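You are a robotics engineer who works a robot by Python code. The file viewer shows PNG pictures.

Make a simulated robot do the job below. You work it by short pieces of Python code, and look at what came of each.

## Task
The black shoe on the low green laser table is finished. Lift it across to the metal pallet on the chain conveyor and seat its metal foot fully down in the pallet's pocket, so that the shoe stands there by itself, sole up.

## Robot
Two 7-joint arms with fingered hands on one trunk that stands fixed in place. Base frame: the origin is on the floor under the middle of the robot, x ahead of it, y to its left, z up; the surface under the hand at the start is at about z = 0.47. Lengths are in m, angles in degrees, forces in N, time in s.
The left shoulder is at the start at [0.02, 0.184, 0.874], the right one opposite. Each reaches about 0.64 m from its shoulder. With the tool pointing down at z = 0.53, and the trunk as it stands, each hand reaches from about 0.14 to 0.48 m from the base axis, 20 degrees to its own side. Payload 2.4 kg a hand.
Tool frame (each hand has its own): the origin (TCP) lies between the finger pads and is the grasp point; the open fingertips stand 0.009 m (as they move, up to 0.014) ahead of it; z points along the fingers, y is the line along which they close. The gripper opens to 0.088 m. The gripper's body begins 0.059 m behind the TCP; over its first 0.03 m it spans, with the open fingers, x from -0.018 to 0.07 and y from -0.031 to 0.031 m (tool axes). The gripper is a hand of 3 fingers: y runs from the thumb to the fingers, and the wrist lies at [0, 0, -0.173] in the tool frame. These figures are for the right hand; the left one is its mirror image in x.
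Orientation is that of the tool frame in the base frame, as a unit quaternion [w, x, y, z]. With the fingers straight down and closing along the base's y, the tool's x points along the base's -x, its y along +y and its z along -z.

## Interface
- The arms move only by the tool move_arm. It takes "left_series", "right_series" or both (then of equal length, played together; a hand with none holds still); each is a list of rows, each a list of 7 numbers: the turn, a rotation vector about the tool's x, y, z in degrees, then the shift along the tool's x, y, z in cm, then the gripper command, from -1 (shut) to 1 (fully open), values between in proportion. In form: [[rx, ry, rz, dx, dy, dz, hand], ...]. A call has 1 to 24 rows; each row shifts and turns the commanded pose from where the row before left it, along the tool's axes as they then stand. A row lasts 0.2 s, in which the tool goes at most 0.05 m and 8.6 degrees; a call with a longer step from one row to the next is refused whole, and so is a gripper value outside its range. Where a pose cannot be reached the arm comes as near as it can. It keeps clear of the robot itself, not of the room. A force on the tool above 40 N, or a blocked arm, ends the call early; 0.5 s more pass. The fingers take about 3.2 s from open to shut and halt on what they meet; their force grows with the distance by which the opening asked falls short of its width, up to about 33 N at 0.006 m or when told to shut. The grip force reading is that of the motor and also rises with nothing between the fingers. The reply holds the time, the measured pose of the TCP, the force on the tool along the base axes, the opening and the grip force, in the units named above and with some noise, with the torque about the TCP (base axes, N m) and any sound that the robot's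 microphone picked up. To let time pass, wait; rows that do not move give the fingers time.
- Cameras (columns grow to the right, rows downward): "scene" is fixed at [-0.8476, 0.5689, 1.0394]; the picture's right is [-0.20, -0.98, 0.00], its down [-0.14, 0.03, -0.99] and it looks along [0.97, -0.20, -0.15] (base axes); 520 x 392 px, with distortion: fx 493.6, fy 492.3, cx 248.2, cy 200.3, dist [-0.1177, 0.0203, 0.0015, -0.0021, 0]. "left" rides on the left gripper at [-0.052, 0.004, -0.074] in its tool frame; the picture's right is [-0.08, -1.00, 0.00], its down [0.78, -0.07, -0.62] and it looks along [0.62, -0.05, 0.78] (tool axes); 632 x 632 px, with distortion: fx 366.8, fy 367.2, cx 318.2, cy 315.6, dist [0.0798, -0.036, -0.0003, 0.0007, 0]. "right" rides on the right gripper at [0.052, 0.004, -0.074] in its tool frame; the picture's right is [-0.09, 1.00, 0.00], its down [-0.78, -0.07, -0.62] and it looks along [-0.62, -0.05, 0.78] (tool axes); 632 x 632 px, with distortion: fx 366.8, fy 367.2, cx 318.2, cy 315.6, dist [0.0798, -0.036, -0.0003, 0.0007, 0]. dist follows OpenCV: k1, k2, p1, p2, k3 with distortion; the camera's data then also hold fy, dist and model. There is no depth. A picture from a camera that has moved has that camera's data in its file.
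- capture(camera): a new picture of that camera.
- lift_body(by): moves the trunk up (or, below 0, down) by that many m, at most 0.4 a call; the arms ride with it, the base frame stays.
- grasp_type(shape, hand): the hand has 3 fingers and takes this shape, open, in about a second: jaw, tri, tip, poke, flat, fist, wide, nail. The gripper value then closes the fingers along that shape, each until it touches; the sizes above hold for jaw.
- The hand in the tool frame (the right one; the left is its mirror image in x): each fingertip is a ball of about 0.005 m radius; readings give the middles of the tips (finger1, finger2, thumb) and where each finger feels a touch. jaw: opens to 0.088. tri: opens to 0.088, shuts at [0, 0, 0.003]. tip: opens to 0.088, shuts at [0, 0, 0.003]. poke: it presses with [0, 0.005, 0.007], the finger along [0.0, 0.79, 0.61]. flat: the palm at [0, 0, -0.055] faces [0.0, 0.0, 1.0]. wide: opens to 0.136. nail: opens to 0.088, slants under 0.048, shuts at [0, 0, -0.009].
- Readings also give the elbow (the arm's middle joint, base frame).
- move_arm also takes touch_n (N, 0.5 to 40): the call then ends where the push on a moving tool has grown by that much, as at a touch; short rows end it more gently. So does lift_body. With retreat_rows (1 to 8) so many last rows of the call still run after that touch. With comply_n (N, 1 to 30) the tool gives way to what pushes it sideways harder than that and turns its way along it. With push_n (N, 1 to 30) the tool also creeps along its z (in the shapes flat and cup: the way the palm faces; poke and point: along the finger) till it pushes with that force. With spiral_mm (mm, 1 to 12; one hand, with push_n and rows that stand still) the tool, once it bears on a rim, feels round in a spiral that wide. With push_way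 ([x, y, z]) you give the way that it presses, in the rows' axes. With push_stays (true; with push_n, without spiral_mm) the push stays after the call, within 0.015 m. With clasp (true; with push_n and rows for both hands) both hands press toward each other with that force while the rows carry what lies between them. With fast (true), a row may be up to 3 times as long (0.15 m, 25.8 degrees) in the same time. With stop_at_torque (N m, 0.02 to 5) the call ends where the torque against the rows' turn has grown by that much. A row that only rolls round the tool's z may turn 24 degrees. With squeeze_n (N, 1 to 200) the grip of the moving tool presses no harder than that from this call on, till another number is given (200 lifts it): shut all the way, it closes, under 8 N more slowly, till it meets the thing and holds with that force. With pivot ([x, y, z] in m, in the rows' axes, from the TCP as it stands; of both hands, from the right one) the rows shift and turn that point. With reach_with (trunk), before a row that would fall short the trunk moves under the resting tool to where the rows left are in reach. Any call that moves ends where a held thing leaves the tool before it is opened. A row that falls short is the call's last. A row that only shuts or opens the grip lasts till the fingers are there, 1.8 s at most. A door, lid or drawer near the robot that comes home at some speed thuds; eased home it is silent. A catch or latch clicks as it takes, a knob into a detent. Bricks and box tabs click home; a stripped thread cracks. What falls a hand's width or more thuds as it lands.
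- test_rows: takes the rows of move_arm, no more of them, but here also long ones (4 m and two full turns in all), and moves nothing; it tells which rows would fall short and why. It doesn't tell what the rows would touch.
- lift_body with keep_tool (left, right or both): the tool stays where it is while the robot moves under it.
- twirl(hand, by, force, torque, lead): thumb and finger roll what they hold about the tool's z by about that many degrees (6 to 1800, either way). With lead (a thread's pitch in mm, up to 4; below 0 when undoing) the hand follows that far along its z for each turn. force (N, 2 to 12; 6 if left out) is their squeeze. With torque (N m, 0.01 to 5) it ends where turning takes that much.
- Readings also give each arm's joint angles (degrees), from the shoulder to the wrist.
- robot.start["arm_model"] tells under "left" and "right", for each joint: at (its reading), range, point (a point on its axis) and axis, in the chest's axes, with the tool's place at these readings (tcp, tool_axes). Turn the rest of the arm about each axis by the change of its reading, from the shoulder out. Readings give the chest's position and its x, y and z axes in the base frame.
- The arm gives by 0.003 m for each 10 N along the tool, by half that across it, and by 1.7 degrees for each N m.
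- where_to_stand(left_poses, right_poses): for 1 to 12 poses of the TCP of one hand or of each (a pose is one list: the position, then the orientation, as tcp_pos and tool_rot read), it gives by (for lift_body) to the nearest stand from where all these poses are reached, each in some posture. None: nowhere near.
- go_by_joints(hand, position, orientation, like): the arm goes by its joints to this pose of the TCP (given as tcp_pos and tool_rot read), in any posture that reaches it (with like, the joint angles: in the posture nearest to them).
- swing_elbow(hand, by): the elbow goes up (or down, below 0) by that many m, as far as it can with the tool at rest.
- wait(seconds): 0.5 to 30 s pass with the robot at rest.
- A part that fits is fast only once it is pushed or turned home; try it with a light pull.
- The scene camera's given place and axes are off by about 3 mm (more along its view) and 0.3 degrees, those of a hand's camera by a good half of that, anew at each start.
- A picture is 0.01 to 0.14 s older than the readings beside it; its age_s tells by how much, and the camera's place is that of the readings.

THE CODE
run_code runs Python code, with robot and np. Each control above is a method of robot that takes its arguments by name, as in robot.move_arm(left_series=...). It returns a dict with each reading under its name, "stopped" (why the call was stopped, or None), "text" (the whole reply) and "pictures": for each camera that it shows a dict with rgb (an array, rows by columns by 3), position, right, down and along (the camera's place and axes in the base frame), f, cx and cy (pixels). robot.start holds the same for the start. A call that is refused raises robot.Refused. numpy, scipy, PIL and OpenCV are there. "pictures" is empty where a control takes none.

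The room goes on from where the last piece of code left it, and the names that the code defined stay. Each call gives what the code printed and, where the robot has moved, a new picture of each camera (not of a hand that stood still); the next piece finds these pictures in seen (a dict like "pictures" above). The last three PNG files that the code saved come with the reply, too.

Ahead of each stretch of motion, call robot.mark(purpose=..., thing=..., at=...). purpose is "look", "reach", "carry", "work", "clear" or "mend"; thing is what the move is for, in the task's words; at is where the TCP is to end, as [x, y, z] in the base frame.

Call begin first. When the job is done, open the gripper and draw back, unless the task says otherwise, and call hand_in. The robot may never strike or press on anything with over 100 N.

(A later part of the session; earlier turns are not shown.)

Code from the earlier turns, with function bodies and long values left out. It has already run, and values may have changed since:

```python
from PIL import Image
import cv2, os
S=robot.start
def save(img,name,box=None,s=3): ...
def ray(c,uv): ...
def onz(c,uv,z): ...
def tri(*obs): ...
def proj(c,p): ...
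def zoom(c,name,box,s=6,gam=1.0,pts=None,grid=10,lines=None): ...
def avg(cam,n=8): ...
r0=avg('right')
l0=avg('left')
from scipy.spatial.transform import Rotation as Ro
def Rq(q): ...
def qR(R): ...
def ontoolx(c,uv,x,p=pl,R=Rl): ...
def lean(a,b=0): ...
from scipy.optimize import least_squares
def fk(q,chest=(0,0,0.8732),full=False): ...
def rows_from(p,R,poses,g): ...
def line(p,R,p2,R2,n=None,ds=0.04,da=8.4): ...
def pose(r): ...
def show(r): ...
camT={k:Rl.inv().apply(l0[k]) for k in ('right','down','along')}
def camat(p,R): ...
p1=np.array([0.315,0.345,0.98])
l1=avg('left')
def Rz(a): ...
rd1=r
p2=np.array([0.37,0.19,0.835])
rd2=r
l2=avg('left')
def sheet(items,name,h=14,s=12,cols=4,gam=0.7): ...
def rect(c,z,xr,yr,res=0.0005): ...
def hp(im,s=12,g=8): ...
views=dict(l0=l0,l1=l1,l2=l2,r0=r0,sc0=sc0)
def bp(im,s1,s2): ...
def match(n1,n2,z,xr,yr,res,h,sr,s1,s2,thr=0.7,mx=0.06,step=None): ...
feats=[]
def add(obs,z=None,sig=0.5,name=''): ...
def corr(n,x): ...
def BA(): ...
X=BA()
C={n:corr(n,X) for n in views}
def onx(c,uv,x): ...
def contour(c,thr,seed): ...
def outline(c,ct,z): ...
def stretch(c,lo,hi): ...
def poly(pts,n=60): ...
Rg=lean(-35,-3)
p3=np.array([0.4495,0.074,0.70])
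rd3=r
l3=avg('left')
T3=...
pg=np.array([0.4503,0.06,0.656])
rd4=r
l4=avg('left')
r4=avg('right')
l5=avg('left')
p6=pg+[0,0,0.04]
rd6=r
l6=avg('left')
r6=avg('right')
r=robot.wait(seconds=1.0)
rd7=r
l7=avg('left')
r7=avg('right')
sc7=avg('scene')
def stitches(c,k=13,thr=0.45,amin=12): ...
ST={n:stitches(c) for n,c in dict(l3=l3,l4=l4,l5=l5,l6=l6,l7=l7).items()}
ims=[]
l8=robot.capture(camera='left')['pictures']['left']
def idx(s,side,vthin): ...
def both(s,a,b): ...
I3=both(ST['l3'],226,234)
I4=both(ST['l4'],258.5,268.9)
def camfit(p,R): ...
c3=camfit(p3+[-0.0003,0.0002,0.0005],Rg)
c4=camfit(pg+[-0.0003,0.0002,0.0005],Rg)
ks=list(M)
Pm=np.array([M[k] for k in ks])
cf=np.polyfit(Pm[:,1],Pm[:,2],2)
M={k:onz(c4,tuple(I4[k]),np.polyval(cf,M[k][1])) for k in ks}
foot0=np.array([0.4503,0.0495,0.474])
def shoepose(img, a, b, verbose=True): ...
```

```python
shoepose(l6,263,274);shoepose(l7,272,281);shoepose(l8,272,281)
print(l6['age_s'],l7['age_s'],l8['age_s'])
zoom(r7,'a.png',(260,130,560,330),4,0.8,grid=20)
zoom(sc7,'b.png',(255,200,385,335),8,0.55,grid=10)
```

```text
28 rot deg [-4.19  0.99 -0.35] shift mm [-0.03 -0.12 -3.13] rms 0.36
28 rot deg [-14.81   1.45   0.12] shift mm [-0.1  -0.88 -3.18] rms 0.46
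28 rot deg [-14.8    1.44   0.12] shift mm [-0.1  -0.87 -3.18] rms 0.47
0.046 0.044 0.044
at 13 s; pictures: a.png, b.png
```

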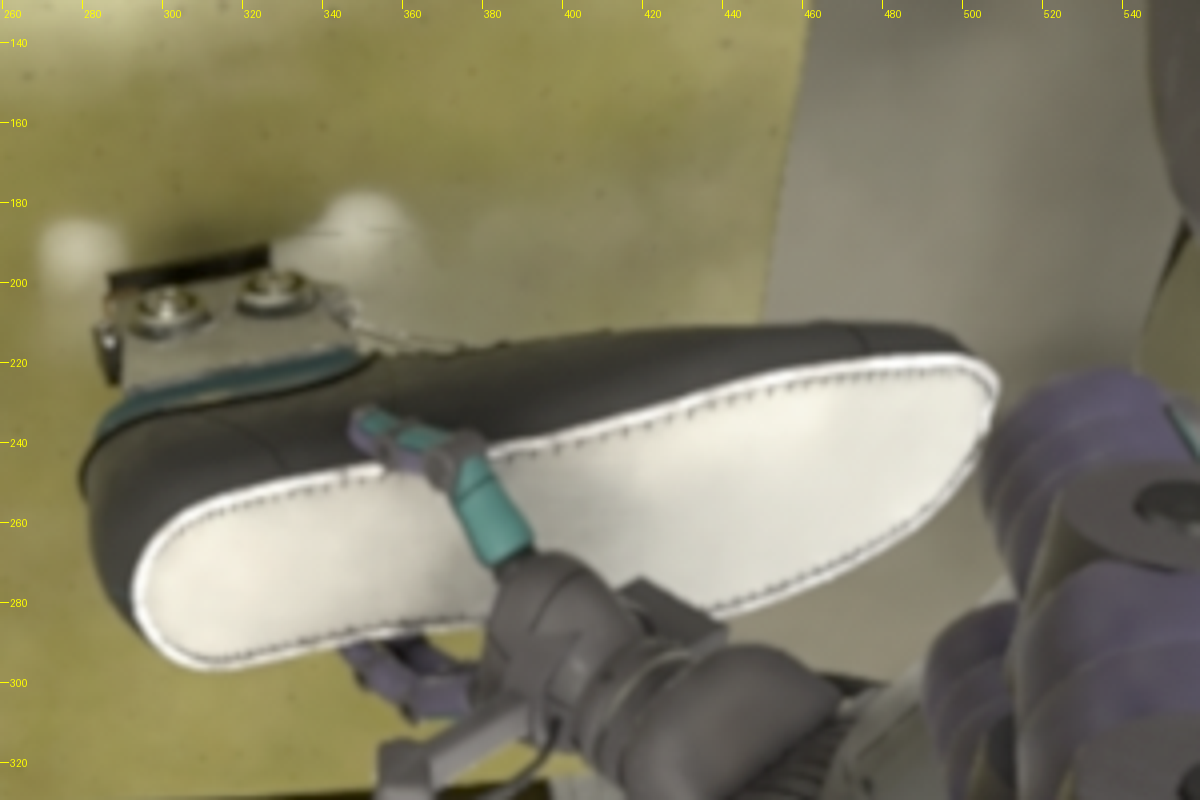

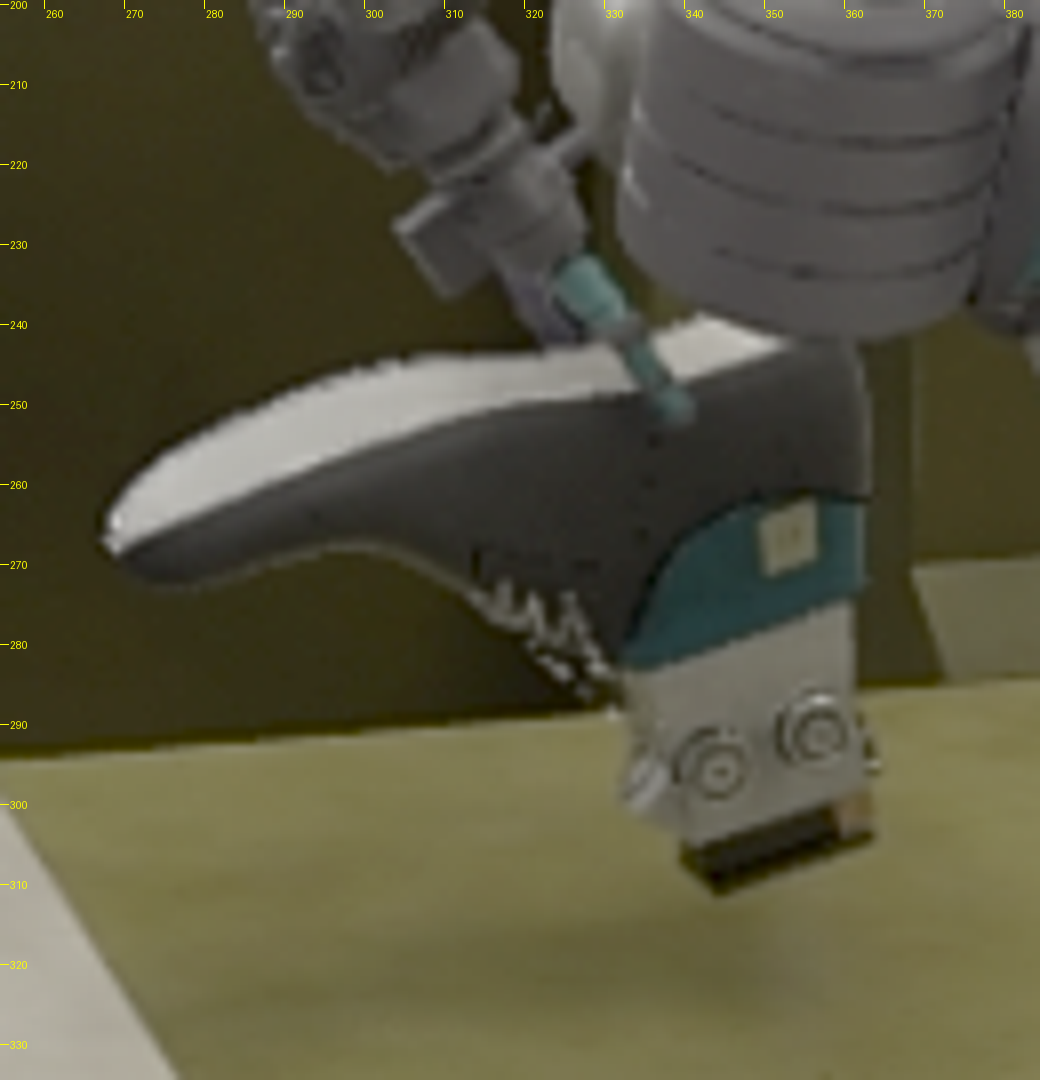

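```python
for i in range(3):
    r=robot.wait(seconds=0.5)
    print(r['time_s'],r['left_contact_force'],r['left_mean force'],r['left_torque'],r['left_touch'],r['stopped'])
    l8=robot.capture(camera='left')['pictures']['left'];x8=shoepose(l8,272,281)
Image.fromarray(l8['rgb']).save('a.png')
```

```text
13.8 [1.0, 0.1, -15.1] [0.02, 0.28, -14.86] [-0.03, -0.04, 0.02] [[-0.007, 0.0338, 0.0036], [0.0083, 0.0356, 0.0051], [0.0002, -0.0322, 0.0023]] None
28 rot deg [-11.56   1.37  -0.02] shift mm [-0.09 -0.65 -3.24] rms 0.51
14.3 [0.8, 0.0, -14.4] [-0.03, -0.34, -14.84] [0.01, 0.0, 0.01] [[-0.0074, 0.034, 0.0039], [0.0083, 0.0359, 0.0054], [-0.0005, -0.0324, 0.0031]] None
28 rot deg [-6.89  1.29 -0.24] shift mm [-0.04 -0.3  -3.19] rms 0.35
14.8 [0.6, 0.5, -14.4] [-0.06, -0.33, -14.7] [-0.02, -0.05, 0.0] [[-0.0081, 0.0341, 0.0041], [0.0079, 0.0361, 0.0047], [-0.0002, -0.0317, 0.0019]] None
28 rot deg [-9.23  1.34 -0.12] shift mm [-0.05 -0.45 -3.12] rms 0.43
at 15 s; pictures: scene, a.png
```

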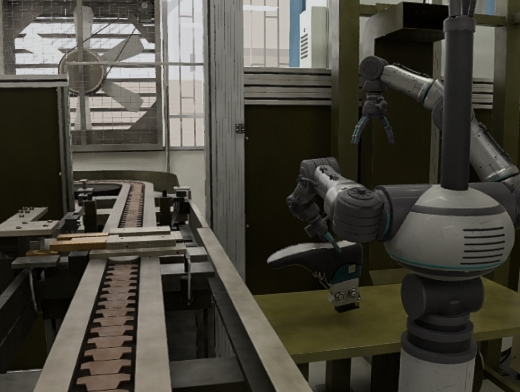

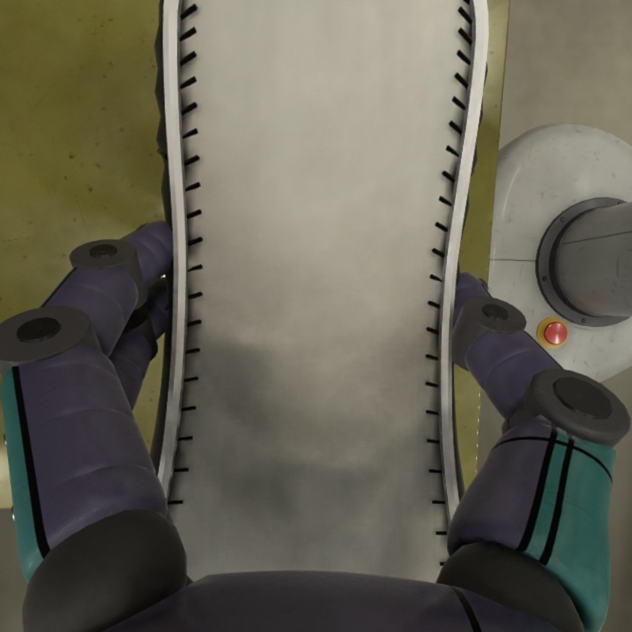

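```python
r=robot.lift_body(by=0.24);show(r);rd9=r
l9=avg('left',3);r9=avg('right',4);sc9=avg('scene',3);x9=shoepose(l9,268,278)
fc=np.array([[sx*0.018,sy*0.0325,0] for sx,sy in ((-1,1),(-1,-1),(1,-1),(1,1))])+foot0
def world(pts,x,p,R):
    q=Ro.from_rotvec(x[:3],degrees=True).apply(np.atleast_2d(pts)-pg)+x[3:]*1e-3
    return np.array(p)+(R*Rg.inv()).apply(q)
def cf_(c,k):
    views[k+'x']=c;o=corr(k+'x',X);del views[k+'x'];return o
ims=[]
for c,x,p in ((r4,np.zeros(6),pg),(r6,shoepose(l6,263,274),p6),(r7,shoepose(l7,272,281),p6),(r9,x9,p6+[0,0,0.24])):
    cc=cf_(c,'r');print(cc['position'],cc['along'])
    zoom(c,'/tmp/t.png',(275,170,385,215),8,0.8,pts=proj(cc,world(fc[:2],x,p,Rg)),grid=10);ims.append(np.array(Image.open('/tmp/t.png')))
Image.fromarray(np.vstack(ims)).save('a.png')
```

```text
stopped: None
time_s: 17.9
left_tcp_pos: [0.4503, 0.0604, 0.9349]
left_tool_rot: [0.195, 0.68, 0.667, -0.232]
left_contact_force: [-0.2, -0.5, -14.9]
left_torque: [-0.08, -0.05, -0.01]
left_gripper_width: 0.0594
left_grip_force: 33.2
left_shape: jaw
left_fingertips: [[-0.0085, 0.036, 0.0046], [0.008, 0.0371, 0.0046], [0.0005, -0.0343, 0.0031]]
left_touch: [[-0.0071, 0.0349, 0.0042], [0.0083, 0.0362, 0.0057], [0.0, -0.0328, 0.0031]]
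left_joint angles: [108.7, -2.0, 3.8, 48.6, 35.6, -66.2, -14.5]
left_elbow: [0.2562, 0.1754, 1.166]
trunk travel left (down, up): [-0.327, 0.503]
chest position: [0.001, 0.0007, 1.1131]
28 rot deg [-11.63   1.37   0.  ] shift mm [-0.05 -0.59 -3.12] rms 0.43
28 rot deg [-4.19  0.99 -0.35] shift mm [-0.03 -0.12 -3.13] rms 0.36
28 rot deg [-14.81   1.45   0.12] shift mm [-0.1  -0.88 -3.18] rms 0.46
[0.2209 0.0358 1.0829] [ 0.6204 -0.0518 -0.7825]
[0.2231 0.0363 1.083 ] [ 0.619  -0.0511 -0.7837]
[0.2232 0.0361 1.0829] [ 0.6189 -0.0513 -0.7838]
[0.2227 0.0368 1.322 ] [ 0.619  -0.0551 -0.7834]
at 18 s; pictures: scene, right, left, t.png, a.png
```

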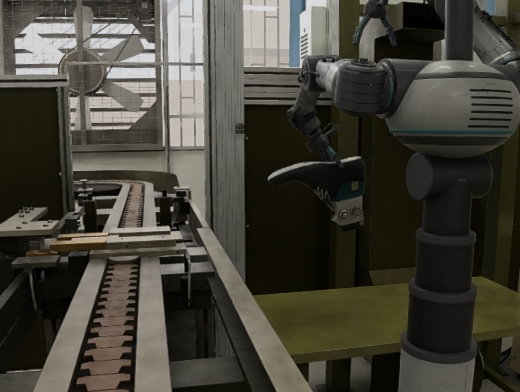

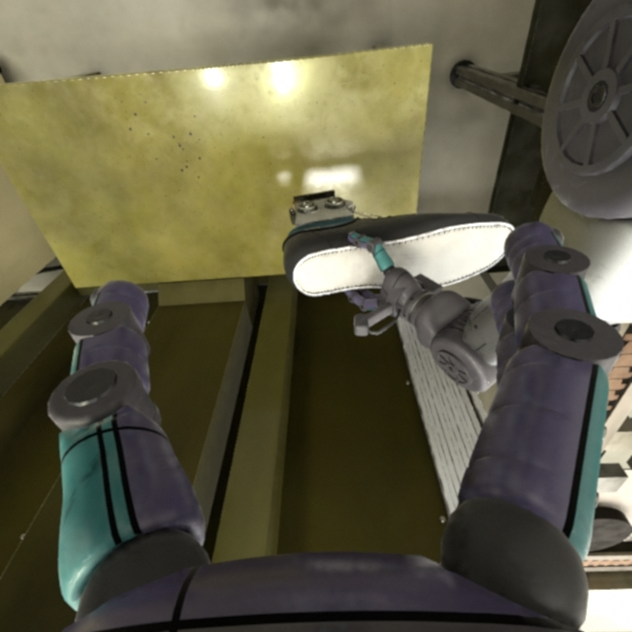

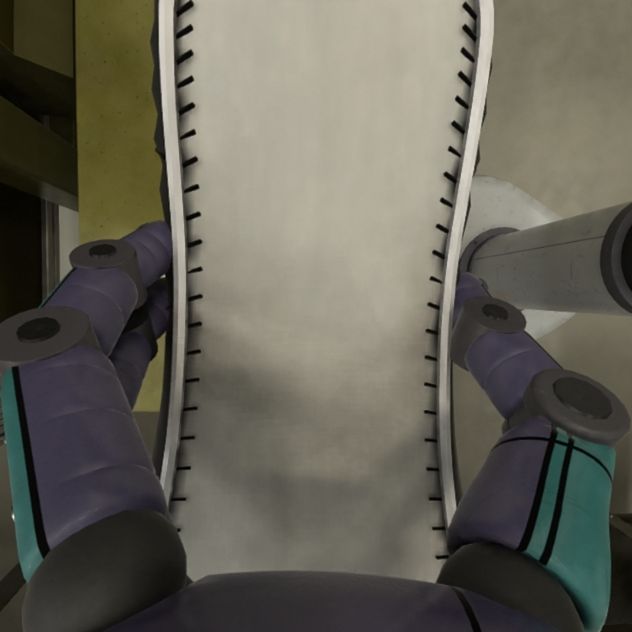

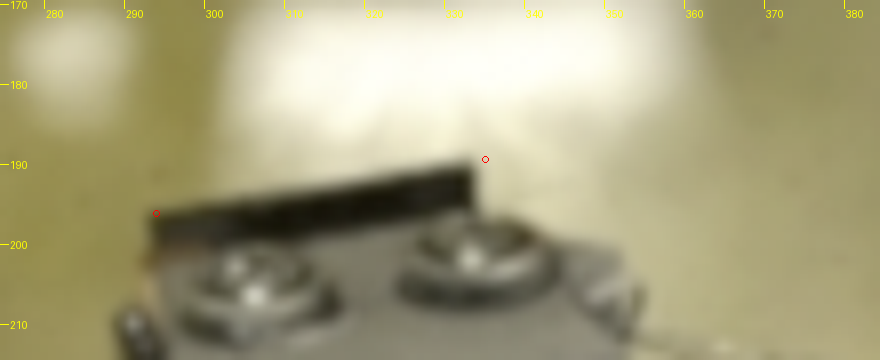

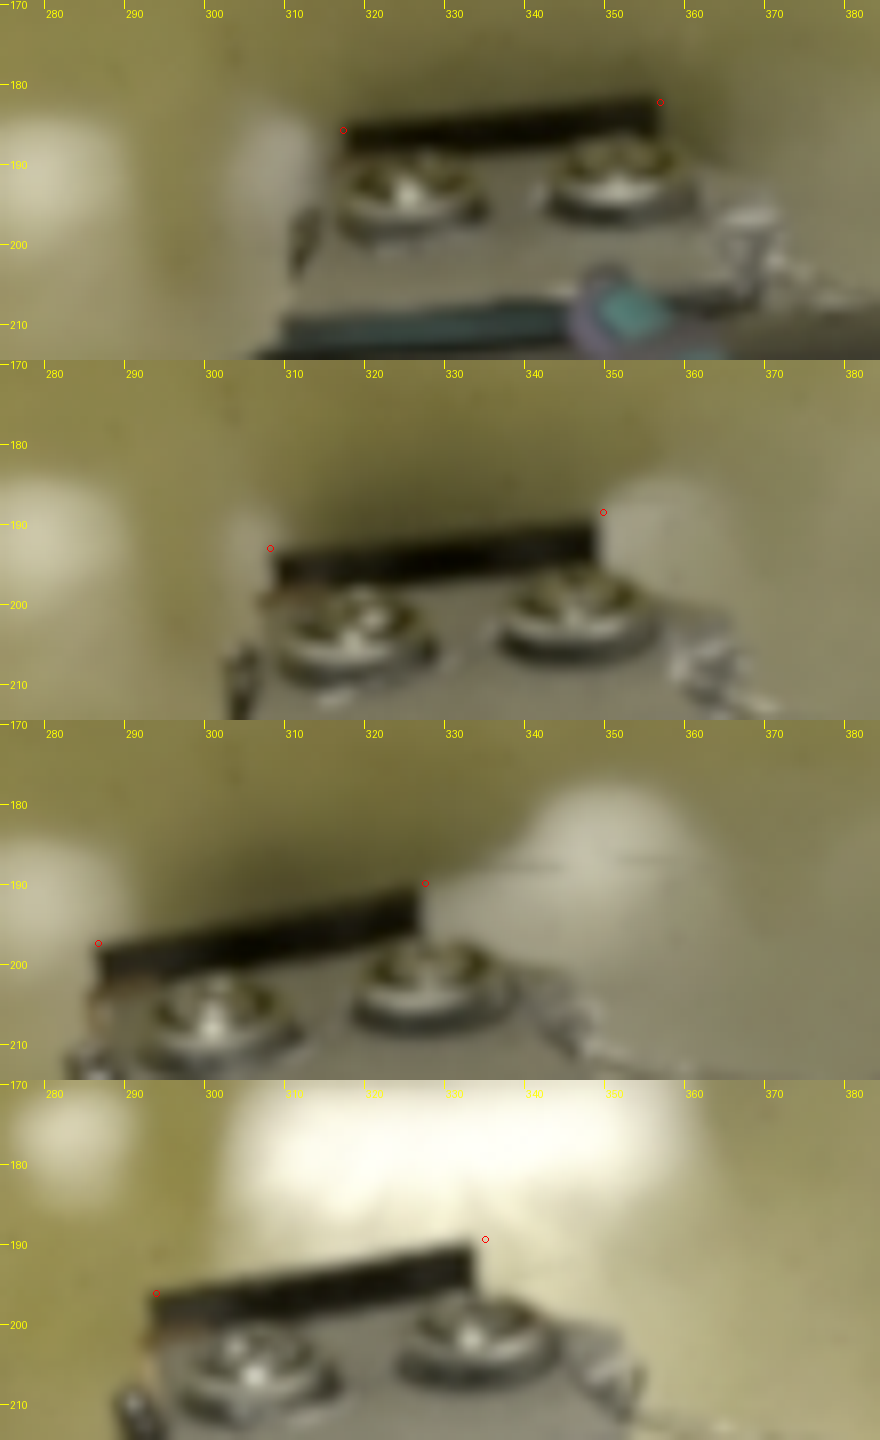

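```python
def trap(n,ramp):
    t=np.linspace(0,n,n*100+1);v=np.minimum(1,np.minimum(t,n-t)/ramp);s=np.r_[0,np.cumsum((v[1:]+v[:-1])/2)];s/=s[-1];return s[100::100]
p9=p6+[0,0,0.24]
p10=np.array([0.42,0.42,1.01]);R10=Rz(145)*Rg
def bez(P,s):
    P=[np.array(q,float) for q in P]
    while len(P)>1: P=[a*(1-s)+b*s for a,b in zip(P,P[1:])]
    return P[0]
path=[(bez([p9,[0.46,0.15,1.0],[0.46,0.30,1.02],p10],s),Rz(145*s)*Rg) for s in trap(24,6.67)]
rows=rows_from(p9,Rg,path,-1)
print(robot.test_rows(left_series=rows)['text'])
for p,R in path[3::4]: print(p,'foot',world(fc,x9,p,R).min(0),world(fc,x9,p,R).max(0),'toe',world([0.45,0.26,0.67],x9,p,R))
pk=np.array([[0.3258,0.581,0.7785],[0.368,0.581,0.7785],[0.368,0.6515,0.7835],[0.3258,0.6515,0.7835]])
holes=np.array([[0.3984,0.5548,0.7895],[0.3059,0.5445,0.7876],[0.3984,0.6395,0.7898],[0.3061,0.64,0.7875]])
print(proj(camfit(p10,R10),pk),proj(camfit(p10,R10),holes))
```

```text
every row is in reach
left fingertips at the last pose, as now bent (base frame): [[0.396, 0.448, 1.011], [0.387, 0.439, 1.002], [0.448, 0.401, 1.011]]
[0.4522 0.0795 0.9487] foot [ 0.4328 -0.0025  0.7625] [0.4795 0.0663 0.7764] toe [[0.4171 0.2745 0.9189]]
[0.4554 0.144  0.9784] foot [0.4479 0.0683 0.7922] [0.5161 0.1403 0.8062] toe [[0.3303 0.2976 0.9487]]
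[0.4538 0.2288 1.0008] foot [0.462  0.1837 0.8146] [0.5337 0.2369 0.8285] toe [[0.2647 0.2878 0.971 ]]
[0.4442 0.3183 1.0113] foot [0.4556 0.3011 0.8251] [0.5266 0.3534 0.8391] toe [[0.2539 0.2633 0.9816]]
[0.4277 0.3947 1.0116] foot [0.4293 0.3899 0.8255] [0.4996 0.4605 0.8394] toe [[0.2879 0.2543 0.9819]]
[0.42 0.42 1.01] foot [0.4179 0.42   0.8238] [0.4838 0.4929 0.8378] toe [[0.3068 0.2574 0.9803]]
[[ 82.975  184.3717]
 [129.2202 156.5655]
 [ 68.8145  70.1628]
 [ 20.1053  99.2395]] [[177.5276 161.2501]
 [ 83.9166 236.0494]
 [109.3015  58.9249]
 [  3.0089 124.3642]]
at 18 s; pictures: scene
```

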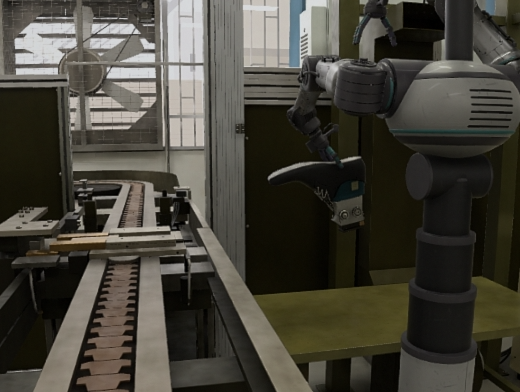

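```python
xs=np.arange(0.45,1.3,0.1)
a=np.array([onx(C['sc0'],(165,198),x) for x in xs]);b=np.array([onx(C['sc0'],(182,188),x) for x in xs]);print(a,b)
zoom(r0,'a.png',(480,250,632,632),3,0.6,pts=proj(C['r0'],a),grid=20)
zoom(r9,'b.png',(480,230,632,632),3,0.6,pts=proj(cf_(r9,'r'),a),grid=20)
print(proj(C['r0'],a),proj(cf_(r9,'r'),a),proj(C['l1'],a))
zoom(l1,'c.png',(0,130,200,480),3,0.6,pts=np.vstack([proj(C['l1'],a),proj(C['l1'],b)]),grid=20)
```

```text
[[0.45   0.5325 0.8584]
 [0.55   0.5296 0.8445]
 [0.65   0.5268 0.8305]
 [0.75   0.524  0.8165]
 [0.85   0.5212 0.8025]
 [0.95   0.5183 0.7885]
 [1.05   0.5155 0.7746]
 [1.15   0.5127 0.7606]
 [1.25   0.5098 0.7466]] [[0.45   0.4875 0.8837]
 [0.55   0.4812 0.8717]
 [0.65   0.4749 0.8597]
 [0.75   0.4686 0.8477]
 [0.85   0.4623 0.8356]
 [0.95   0.456  0.8236]
 [1.05   0.4497 0.8116]
 [1.15   0.4434 0.7995]
 [1.25   0.4371 0.7875]]
[[902.6676 321.8408]
 [846.9731 391.9109]
 [774.7728 441.1802]
 [715.8809 475.8656]
 [669.9889 501.4366]
 [633.9028 521.0966]
 [604.9811 536.7223]
 [581.3471 549.4675]
 [561.6939 560.0783]] [[732.2851 199.7607]
 [681.0074 263.7807]
 [640.6507 312.7174]
 [608.8438 351.0611]
 [583.3369 381.9122]
 [562.4801 407.3121]
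 [545.1161 428.6253]
 [530.4306 446.7909]
 [517.8412 462.4754]] [[  91.9767  368.393 ]
 [ -47.3888  333.2744]
 [-179.569   296.5713]
 [-257.43    264.6386]
 [-180.1288  254.9205]
 [ 235.5256  302.8177]
 [1292.7049  470.7968]
 [3463.5589  860.3457]
 [7452.5464 1627.5273]]
at 18 s; pictures: a.png, b.png, c.png
```

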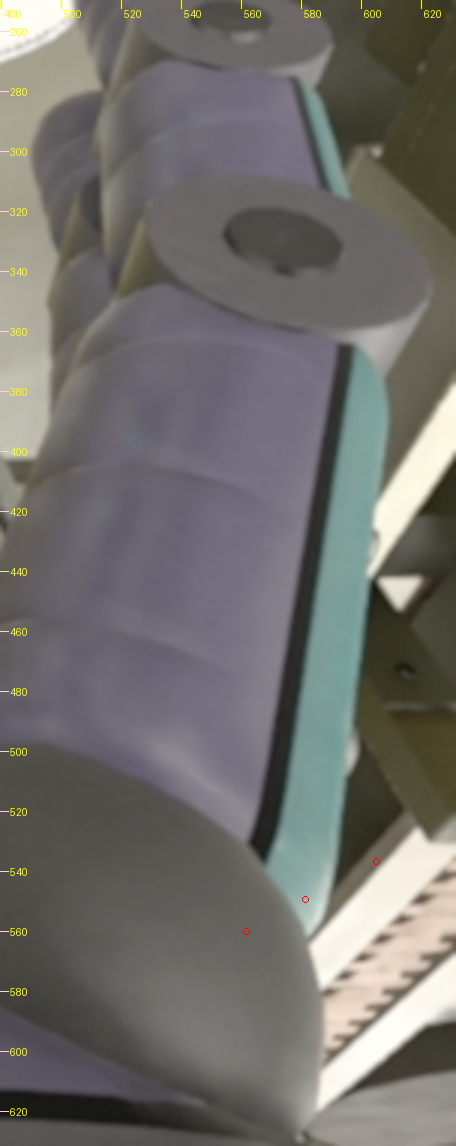

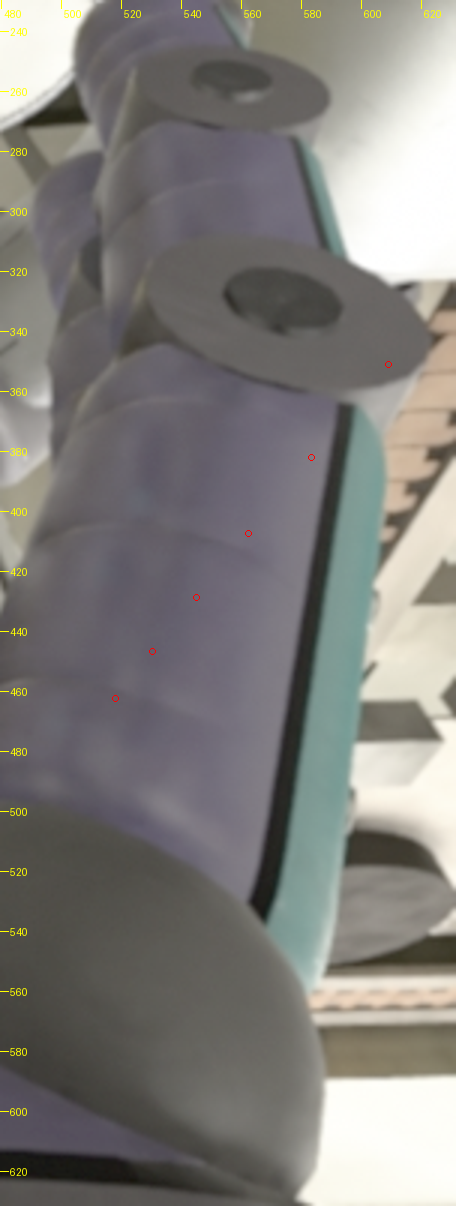

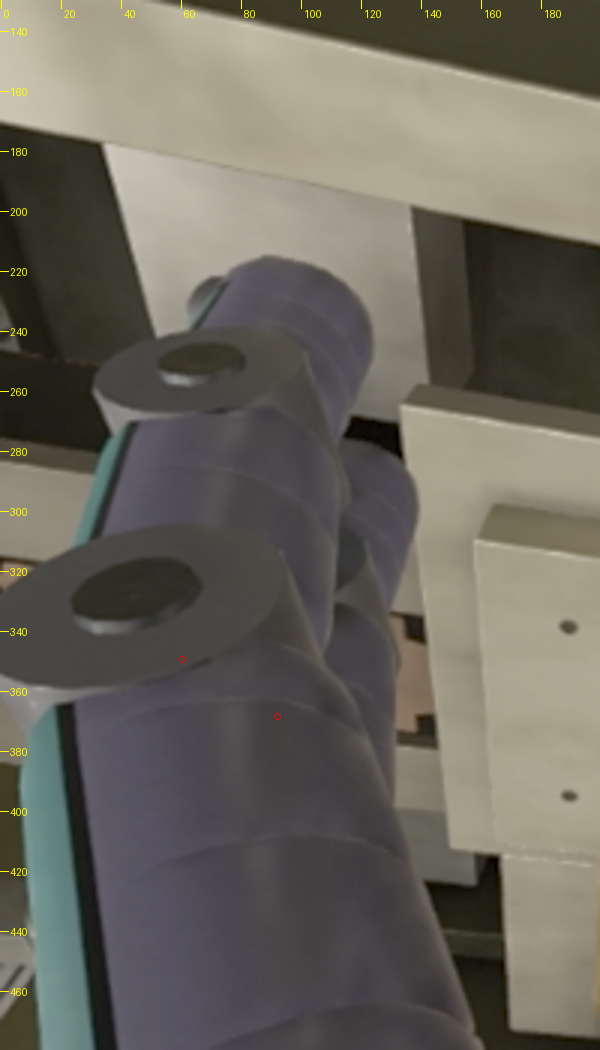

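```python
r=robot.move_arm(left_series=rows);show(r);rd10=r
l10=avg('left',6);sc10=avg('scene',6);x10=shoepose(l10,268,278)
c10=camfit(p10,R10)
zoom(l10,'a.png',(0,20,200,260),5,0.9,pts=np.vstack([proj(c10,pk),proj(c10,holes)]),grid=10)
zoom(sc10,'b.png',(120,100,330,260),6,0.6,pts=proj(C['sc0'],world(fc,x10,p10,R10)),grid=10)
```

```text
stopped: None
time_s: 23.7
left_tcp_pos: [0.4202, 0.4201, 1.0105]
left_tool_rot: [0.277, -0.433, 0.85, 0.118]
left_contact_force: [0.5, 0.3, -14.1]
left_torque: [0.01, -0.05, -0.02]
left_gripper_width: 0.0594
left_grip_force: 33.3
left_shape: jaw
left_fingertips: [[-0.0085, 0.036, 0.0046], [0.008, 0.0371, 0.0046], [0.0005, -0.0343, 0.0031]]
left_touch: [[-0.0063, 0.0338, 0.0037], [0.0078, 0.0354, 0.0045], [0.0005, -0.0316, 0.0027]]
left_joint angles: [123.0, -7.2, -52.5, 86.1, 61.1, -30.7, 78.2]
left_elbow: [0.2282, 0.1756, 1.231]
left joints allow a turn about the tool's z of: [340.0, -100.0]
trunk travel left (down, up): [-0.327, 0.503]
chest position: [0.0014, 0.0001, 1.1136]
28 rot deg [-10.44   1.44  -0.07] shift mm [ 0.01 -0.54 -3.23] rms 0.54
at 24 s; pictures: scene, left, a.png, b.png
```

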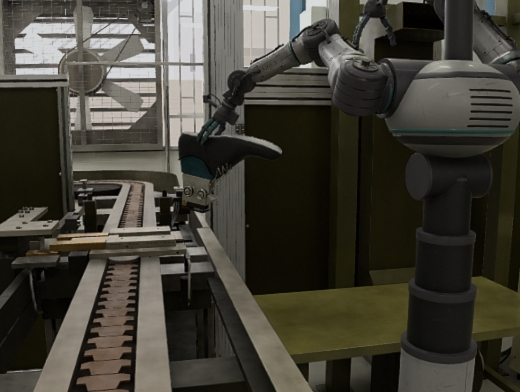

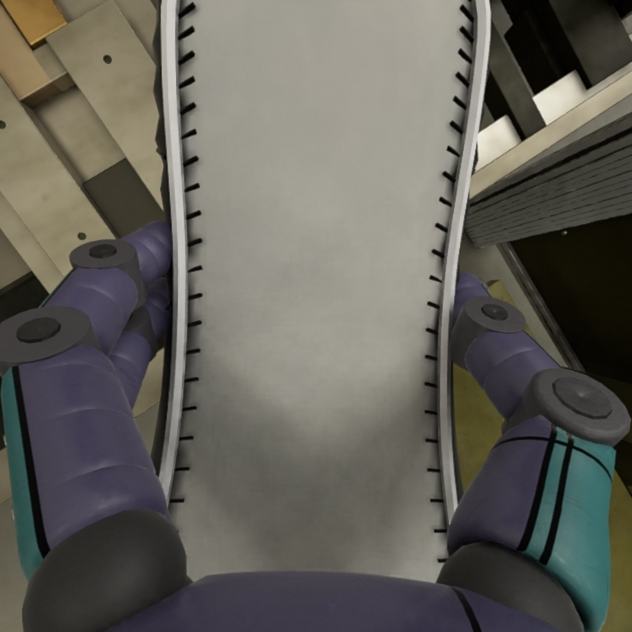

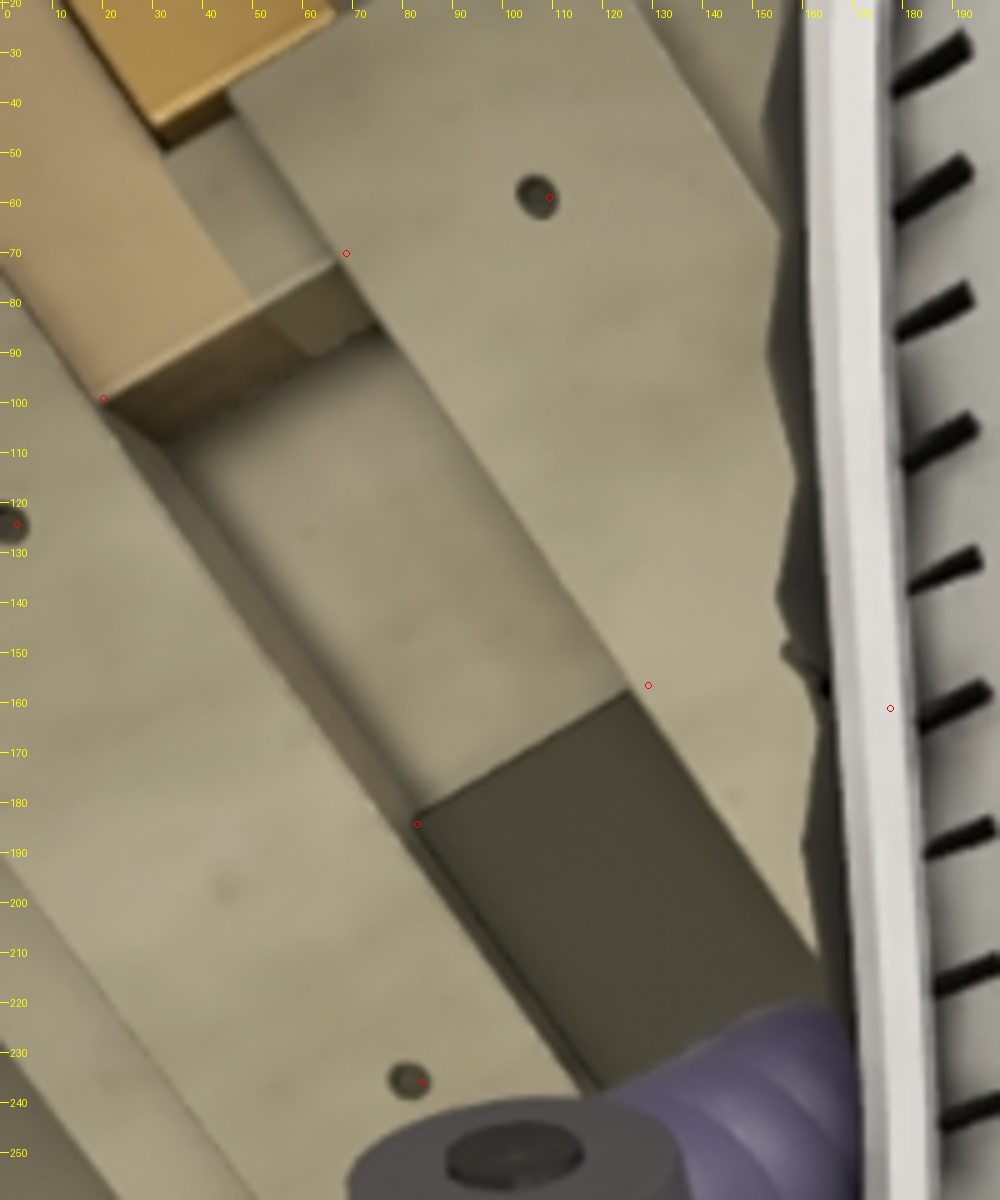

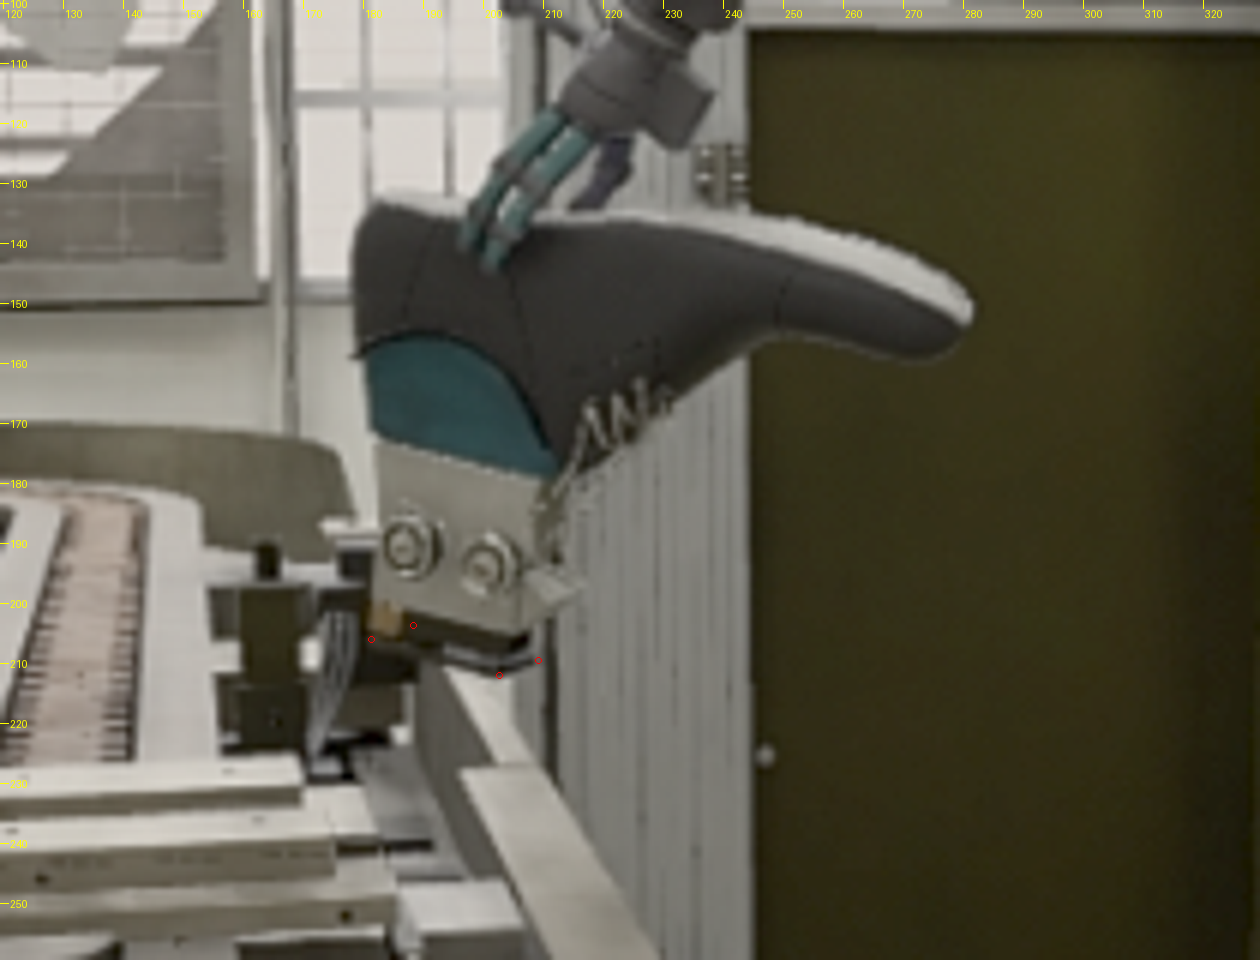

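```python
X_old=X.copy();views_old=dict(views)
def bestcam(c,rd,pcmd):
    p,R=pose(rd);pf,Rf=fk(rd['left_joint angles'],np.zeros(3));Rch=np.array(rd['chest axes']).T
    pf=np.array(rd['chest position'])+Rch@pf
    Mc=np.stack([c['right'],c['down'],c['along']],1);Mt=np.stack([camT['right'],camT['down'],camT['along']],1)
    Rc=Ro.from_matrix(Mc@np.linalg.inv(Mt));pc=c['position']-Rc.apply(camT['position'])
    ps=[p,pf,pc]+([np.array(pcmd)] if pcmd is not None else [])
    print(np.array(ps).round(4).tolist(),(R*Rc.inv()).as_rotvec(degrees=True))
    Rm=Ro.concatenate([R,Rc,Rc]).mean()
    return np.mean(ps,0),Rm
BP={}
for n,c,rd,pc_ in (('l0',l0,S,None),('l1',l1,rd1,p1),('l2',l2,rd2,p2),('l3',l3,rd3,p3),('l4',l4,rd4,pg),('l10',l10,rd10,p10)):
    BP[n]=bestcam(c,rd,pc_);views[n]=camat(*BP[n]);views[n]['rgb']=c['rgb']
print('tool rot err at 10',(BP['l10'][1]*R10.inv()).as_rotvec(degrees=True),'at 4',(BP['l4'][1]*Rg.inv()).as_rotvec(degrees=True))
hs=[f for f in feats if f['name']=='hole']
hs[1]['obs'].append(('l10',(81.4,235.7)));hs[2]['obs'].append(('l10',(107,58.9)));hs[3]['obs'].append(('l10',(1.2,124.5)))
add([('l1',(230.5,401)),('l10',(50.7,80.7))],None,0.6,'stopjoint')
add([('l1',(216.5,414.3)),('l10',(45,37.7))],None,0.7,'farblk corner')
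for o in T3: add(o[0],'table',0.3)
for k in M:
    if k[1]%3==0: add([('l3',tuple(I3[k])),('l4',tuple(I4[k]))],None,0.5)
add([('l2',(159.5,116)),('l3',tuple(I3[('L',0)])),('l4',tuple(I4[('L',0)]))],None,0.5,'stL0')
add([('l2',(234.8,123.8)),('l3',tuple(I3[('R',0)])),('l4',tuple(I4[('R',0)]))],None,0.5,'stR0')
def BA2():
    names=list(views);nv=len(names)
    P0=[tri(*[(views[n],uv) for n,uv in f['obs']])[0] for f in feats]
    def cams(x):
        cs={}
        for i,n in enumerate(names):
            c=corr(n,x);d=x[19+6*i:25+6*i];c['position']=c['position']+d[:3]*1e-3;Rr=Ro.from_rotvec(d[3:],degrees=True)
            for k in ('right','down','along'): c[k]=Rr.apply(c[k])
            cs[n]=c
        return cs
    o=19+6*nv
    def res(x):
        cs=cams(x);out=list(x[:18]/np.array(([1.5]*3+[.17]*3)*2+[3,3,6,.3,.3,.3]))+list(x[19:o]/np.array(([0.5]*3+[0.05]*3)*nv))
        for i,f in enumerate(feats):
            p=x[o+3*i:o+3+3*i]
            for n,uv in f['obs']: out+=list((proj(cs[n],p)[0]-uv)/f['sig'])
            if f['z'] is not None: out.append((p[2]-(x[18] if f['z']=='table' else f['z']))/0.0002)
        return np.array(out)
    s=least_squares(res,np.r_[np.zeros(18),0.47,np.zeros(6*nv),np.ravel(P0)],x_scale='jac',loss='soft_l1',max_nfev=15)
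    sd=np.sqrt(np.diag(np.linalg.inv(s.jac.T@s.jac)))
    print('cost',s.cost,len(s.fun)-len(s.x));print(s.x[:18].reshape(3,6),s.x[18]);print(s.x[19:o].reshape(-1,6))
    for i,f in enumerate(feats):
        if f['name']: print(f['name'],s.x[o+3*i:o+3+3*i],sd[o+3*i:o+3+3*i])
    return s.x,cams(s.x)
X2,C2=BA2()
```

```text
[[0.244, 0.3722, 1.0331], [0.2431, 0.3714, 1.034], [0.2432, 0.3704, 1.0343]] [-0. -0. -0.]
[[0.3152, 0.3441, 0.9812], [0.3145, 0.3437, 0.9817], [0.3148, 0.3433, 0.9817], [0.315, 0.345, 0.98]] [-0.0368 -0.0568 -0.1383]
[[0.3686, 0.1884, 0.8373], [0.368, 0.1872, 0.8364], [0.3667, 0.1864, 0.8366], [0.37, 0.19, 0.835]] [-0.0831 -0.075  -0.1973]
[[0.4485, 0.0753, 0.7011], [0.4489, 0.0737, 0.7005], [0.4501, 0.0738, 0.701], [0.4495, 0.074, 0.7]] [-0.0579 -0.1289 -0.0958]
[[0.4495, 0.0603, 0.6565], [0.4494, 0.0592, 0.6568], [0.4501, 0.0594, 0.657], [0.4503, 0.06, 0.656]] [-0.0753 -0.0977 -0.0884]
[[0.4202, 0.4201, 1.0105], [0.4202, 0.4182, 1.0116], [0.4196, 0.4179, 1.0119], [0.42, 0.42, 1.01]] [-0.0326  0.1527 -0.0832]
tool rot err at 10 [0.0928 0.1037 0.0555] at 4 [-0.1852  0.0513 -0.1737]
cost 96.15753498329944 95
[[ 0.0023  0.0193  0.079  -0.0276  0.013  -0.0037]
 [-0.0355  0.7673 -0.1284 -0.077  -0.0016 -0.0536]
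 [-2.2151 -0.9691 -0.8575  0.0368 -0.1701  0.3069]] 0.47018675072048177
[[-0.6856 -0.2437 -0.0579 -0.0091  0.0397  0.0156]
 [-0.0348  0.4743  0.4957  0.0256  0.0133  0.0092]
 [-0.0264  0.2998 -0.2997  0.0466  0.0125  0.0044]
 [ 0.0702 -0.0315  0.1376 -0.0038 -0.0295  0.0012]
 [ 0.0264  0.0565  0.1544  0.0104 -0.0219  0.0065]
 [-0.0041 -0.0718  0.041  -0.0048  0.0104 -0.0004]
 [ 0.0037  0.0245 -0.0272  0.01   -0.0016 -0.0054]
 [ 0.4312 -0.5372 -0.472  -0.0462 -0.0399 -0.0139]]
tablecorner [0.2818 0.2383 0.47  ] [0.0009 0.001  0.0033]
estop [0.0646 0.1062 0.2773] [0.0026 0.0016 0.007 ]
plate [0.2514 0.4951 0.7675] [0.001  0.001  0.0022]
block [0.2771 0.5171 0.7866] [0.0009 0.0011 0.0023]
blockb [0.2769 0.5171 0.7697] [0.0009 0.0012 0.0024]
hole [0.3983 0.5544 0.7893] [0.0009 0.0016 0.0024]
hole [0.3054 0.5451 0.7875] [0.0008 0.0012 0.0022]
hole [0.3977 0.6401 0.7908] [0.0008 0.0018 0.0025]
hole [0.3053 0.6406 0.788 ] [0.0008 0.0017 0.0023]
footT [0.4321 0.082  0.4704] [0.0013 0.0014 0.0033]
footH [0.4327 0.0178 0.4701] [0.0013 0.0017 0.0033]
boltT [0.4275 0.0682 0.5199] [0.0014 0.0018 0.0044]
boltH [0.4274 0.0276 0.519 ] [0.0014 0.0021 0.0044]
stopjoint [0.3526 0.6545 0.7804] [0.0011 0.0028 0.0034]
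farblk corner [0.3674 0.681  0.7816] [0.001  0.0032 0.0036]
stL0 [0.4761 0.0533 0.6702] [0.0008 0.0009 0.002 ]
stR0 [0.4252 0.0533 0.6708] [0.0007 0.0009 0.0015]
at 24 s; pictures: none, as the robot has not moved
```

```python
for n,c,rd in (('l0',l0,S),('l1',l1,rd1),('l2',l2,rd2),('l3',l3,rd3),('l4',l4,rd4),('l10',l10,rd10)):
    BP[n]=bestcam(c,rd,None);views[n]=camat(*BP[n]);views[n]['rgb']=c['rgb']
_ls=least_squares
def least_squares(f,x0,**k):
    if k.get('max_nfev'): k['loss']='linear'
    return _ls(f,x0,**k)
X2,C2=BA2()
least_squares=_ls
```

```text
[[0.244, 0.3722, 1.0331], [0.2431, 0.3714, 1.034], [0.2432, 0.3704, 1.0343]] [-0. -0. -0.]
[[0.3152, 0.3441, 0.9812], [0.3145, 0.3437, 0.9817], [0.3148, 0.3433, 0.9817]] [-0.0368 -0.0568 -0.1383]
[[0.3686, 0.1884, 0.8373], [0.368, 0.1872, 0.8364], [0.3667, 0.1864, 0.8366]] [-0.0831 -0.075  -0.1973]
[[0.4485, 0.0753, 0.7011], [0.4489, 0.0737, 0.7005], [0.4501, 0.0738, 0.701]] [-0.0579 -0.1289 -0.0958]
[[0.4495, 0.0603, 0.6565], [0.4494, 0.0592, 0.6568], [0.4501, 0.0594, 0.657]] [-0.0753 -0.0977 -0.0884]
[[0.4202, 0.4201, 1.0105], [0.4202, 0.4182, 1.0116], [0.4196, 0.4179, 1.0119]] [-0.0326  0.1527 -0.0832]
cost 11.08048663623113 95
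[[ 0.4808  1.1624  2.5184  0.0138  0.0009 -0.0008]
 [-0.2299  0.8069 -0.012  -0.067   0.0368 -0.0745]
 [-0.3959 -0.5712  1.6003  0.0755 -0.2711  0.1625]] 0.47164673209046704
[[-0.3288  0.0439 -0.038   0.0179 -0.0023  0.0058]
 [ 0.1472  0.0305  0.0971 -0.0082  0.0122  0.0029]
 [ 0.3192  0.3032 -0.1278  0.0121 -0.0289  0.0008]
 [ 0.067  -0.0314  0.0567 -0.002  -0.0057  0.007 ]
 [ 0.0153  0.0081  0.0141  0.005  -0.0032  0.0068]
 [-0.2566 -0.3913 -0.0549 -0.0047  0.0115  0.0053]
 [-0.1741  0.0405  0.1517  0.0037  0.004  -0.0022]
 [ 0.2109 -0.0036 -0.1016 -0.0048 -0.0117 -0.01  ]]
tablecorner [0.2813 0.2382 0.4716] [0.0007 0.0007 0.0026]
estop [0.0623 0.1054 0.2712] [0.0023 0.0014 0.0059]
plate [0.2502 0.4945 0.768 ] [0.0006 0.0008 0.0019]
block [0.2756 0.5165 0.7863] [0.0005 0.0009 0.0019]
blockb [0.2754 0.5167 0.7694] [0.0006 0.001  0.002 ]
hole [0.3972 0.5547 0.7892] [0.0007 0.0013 0.002 ]
hole [0.3049 0.5443 0.7873] [0.0005 0.001  0.0018]
hole [0.3973 0.6394 0.7895] [0.0007 0.0014 0.0019]
hole [0.305  0.6394 0.7872] [0.0006 0.0013 0.0019]
footT [0.4316 0.0821 0.4717] [0.0012 0.0012 0.0026]
footH [0.4319 0.0174 0.4717] [0.0012 0.0014 0.0026]
boltT [0.4266 0.0701 0.5228] [0.0012 0.0013 0.0035]
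boltH [0.4265 0.03   0.5223] [0.0013 0.0015 0.0035]
stopjoint [0.3527 0.6508 0.7829] [0.0007 0.0019 0.0025]
farblk corner [0.3673 0.6771 0.784 ] [0.0007 0.0023 0.0027]
stL0 [0.4748 0.0545 0.6694] [0.0006 0.0007 0.0013]
stR0 [0.4244 0.0545 0.6694] [0.0006 0.0007 0.0012]
at 24 s; pictures: none, as the robot has not moved
```

```python
X=X2
zb=0.769
for n,v,uv,z in [('farwall','l1',(222,319.3),0.789),('farwall','l1',(217.6,395),0.789),('farwall','l10',(76.3,84.8),0.789),('farwall','l10',(125,157),0.789),
 ('nearwall','l1',(269.6,318.7),0.7867),('nearwall','l1',(262.5,359.5),0.7867),('nearwall','l1',(256.3,395),0.7867),('nearwall','l10',(19,100),0.7867),('nearwall','l10',(80,186),0.7867),
 ('stop top','l1',(218.5,399.7),0.783),('stop top','l1',(255,403.8),0.783),('stop top','l10',(20,99.7),0.783),('stop top','l10',(67,71.7),0.783),
 ('stop bot','l1',(221,391),zb),('stop bot','l10',(31,108.5),zb),('stop bot','l10',(76,84.5),zb),
 ('dark','l1',(222.3,354.2),0.778),('dark','l1',(262.5,359.5),0.778),('dark','l10',(82,183),0.778),('dark','l10',(125,157),0.778)]:
    print(n,v,onz(C2[v],uv,z))
# rebuild the sole model and the foot in the hand's pick frame with the new mount fit
c4=camfit(pg,Rg)
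d4=BP['l4'][0]+X2[19+6*list(views).index('l4'):][:3]*1e-3;Re4=BP['l4'][1]*Rg.inv()
tohand=lambda q: pg+Re4.inv().apply(np.array(q)-d4)
Mw={k:tri((C2['l3'],tuple(I3[k])),(C2['l4'],tuple(I4[k])))[0] for k in ks};Pm=np.array(list(Mw.values()));cf=np.polyfit(Pm[:,1],Pm[:,2],2)
Mw={k:onz(C2['l4'],tuple(I4[k]),np.polyval(cf,Mw[k][1])) for k in ks}
print('sole mid',[((Mw[('L',i)]+Mw[('R',i)])/2).round(4) for i in (-8,-4,0,4)])
M={k:tohand(v) for k,v in Mw.items()}
footw=np.array([0.4497,0.0497,0.4718])
fc=tohand(np.array([[sx*0.018,sy*0.0325,0] for sx,sy in ((-1,1),(-1,-1),(1,-1),(1,1))])+footw);print(fc)
shoepose(l4,258.5,269);x6=shoepose(l6,263,274);x7=shoepose(l7,272,281);x9=shoepose(l9,268,278);x10=shoepose(l10,268,278)
for c,x,rd,lc,ob in ((r4,np.zeros(6),rd4,l4,[(356.8,181.4),(317.6,185.2)]),(r6,x6,rd6,l6,[(349,189.3),(308.8,194)]),(r7,x7,rd7,l7,[(327,190.2),(286.5,197.8)]),(r9,x9,rd9,l9,[(333.3,189.8),(293.2,196.3)])):
    p,R=bestcam(lc,rd,None);W=world(fc[:2],x,p,R);cc=cf_(c,'r')
    print('seen - predicted',[(onz(cc,uv,w[2])-w).round(4) for uv,w in zip(ob,W)])
```

```text
farwall l1 [0.3676 0.5244 0.789 ]
farwall l1 [0.367  0.6346 0.789 ]
farwall l10 [0.3675 0.6354 0.789 ]
farwall l10 [0.3671 0.5758 0.789 ]
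nearwall l1 [0.3246 0.5165 0.7867]
nearwall l1 [0.3249 0.5718 0.7867]
nearwall l1 [0.3252 0.6291 0.7867]
nearwall l10 [0.3258 0.6479 0.7867]
nearwall l10 [0.3259 0.5756 0.7867]
stop top l1 [0.3666 0.6505 0.783 ]
stop top l1 [0.325  0.6497 0.783 ]
stop top l10 [0.3255 0.6504 0.783 ]
stop top l10 [0.3664 0.6504 0.783 ]
stop bot l1 [0.3666 0.6522 0.769 ]
stop bot l10 [0.3247 0.6511 0.769 ]
stop bot l10 [0.3645 0.6494 0.769 ]
dark l1 [0.3668 0.5814 0.778 ]
dark l1 [0.3249 0.5808 0.778 ]
dark l10 [0.326 0.581 0.778]
dark l10 [0.3654 0.5812 0.778 ]
sole mid [array([0.4496, 0.0167, 0.6685]), array([0.4495, 0.0334, 0.6676]), array([0.4495, 0.0544, 0.6684]), array([0.4494, 0.0778, 0.6716])]
[[0.4326 0.0831 0.4709]
 [0.4328 0.0181 0.4707]
 [0.4688 0.0182 0.4707]
 [0.4686 0.0832 0.4709]]
28 rot deg [ 0. -0.  0.] shift mm [ 0.01 -0.01 -0.01] rms 0.01
28 rot deg [-4.27  0.95 -0.35] shift mm [ 0.01 -0.04 -3.19] rms 0.37
28 rot deg [-14.87   1.31   0.11] shift mm [-0.04 -0.55 -3.32] rms 0.51
28 rot deg [-11.72   1.25  -0.01] shift mm [-0.   -0.34 -3.24] rms 0.45
28 rot deg [-10.54   1.32  -0.07] shift mm [ 0.06 -0.32 -3.34] rms 0.56
[[0.4495, 0.0603, 0.6565], [0.4494, 0.0592, 0.6568], [0.4501, 0.0594, 0.657]] [-0.0753 -0.0977 -0.0884]
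seen - predicted [array([-0.0006, -0.0001,  0.    ]), array([-0.0001,  0.0006, -0.    ])]
[[0.4511, 0.0615, 0.697], [0.4514, 0.0594, 0.697], [0.4515, 0.0591, 0.698]] [-0.1133  0.0084 -0.1919]
seen - predicted [array([-0.    , -0.0017,  0.    ]), array([0.0004, 0.0003, 0.    ])]
[[0.4505, 0.0589, 0.6972], [0.4511, 0.0585, 0.697], [0.4515, 0.0594, 0.6967]] [-0.033  -0.0544 -0.204 ]
seen - predicted [array([-0.0003,  0.0001,  0.    ]), array([-0.0001,  0.0003,  0.    ])]
[[0.4503, 0.0604, 0.9349], [0.4503, 0.0599, 0.9361], [0.4512, 0.0583, 0.9349]] [-0.097   0.0003 -0.2161]
seen - predicted [array([ 0.0007, -0.0021,  0.    ]), array([ 0.0004, -0.0008,  0.    ])]
at 24 s; pictures: none, as the robot has not moved
```

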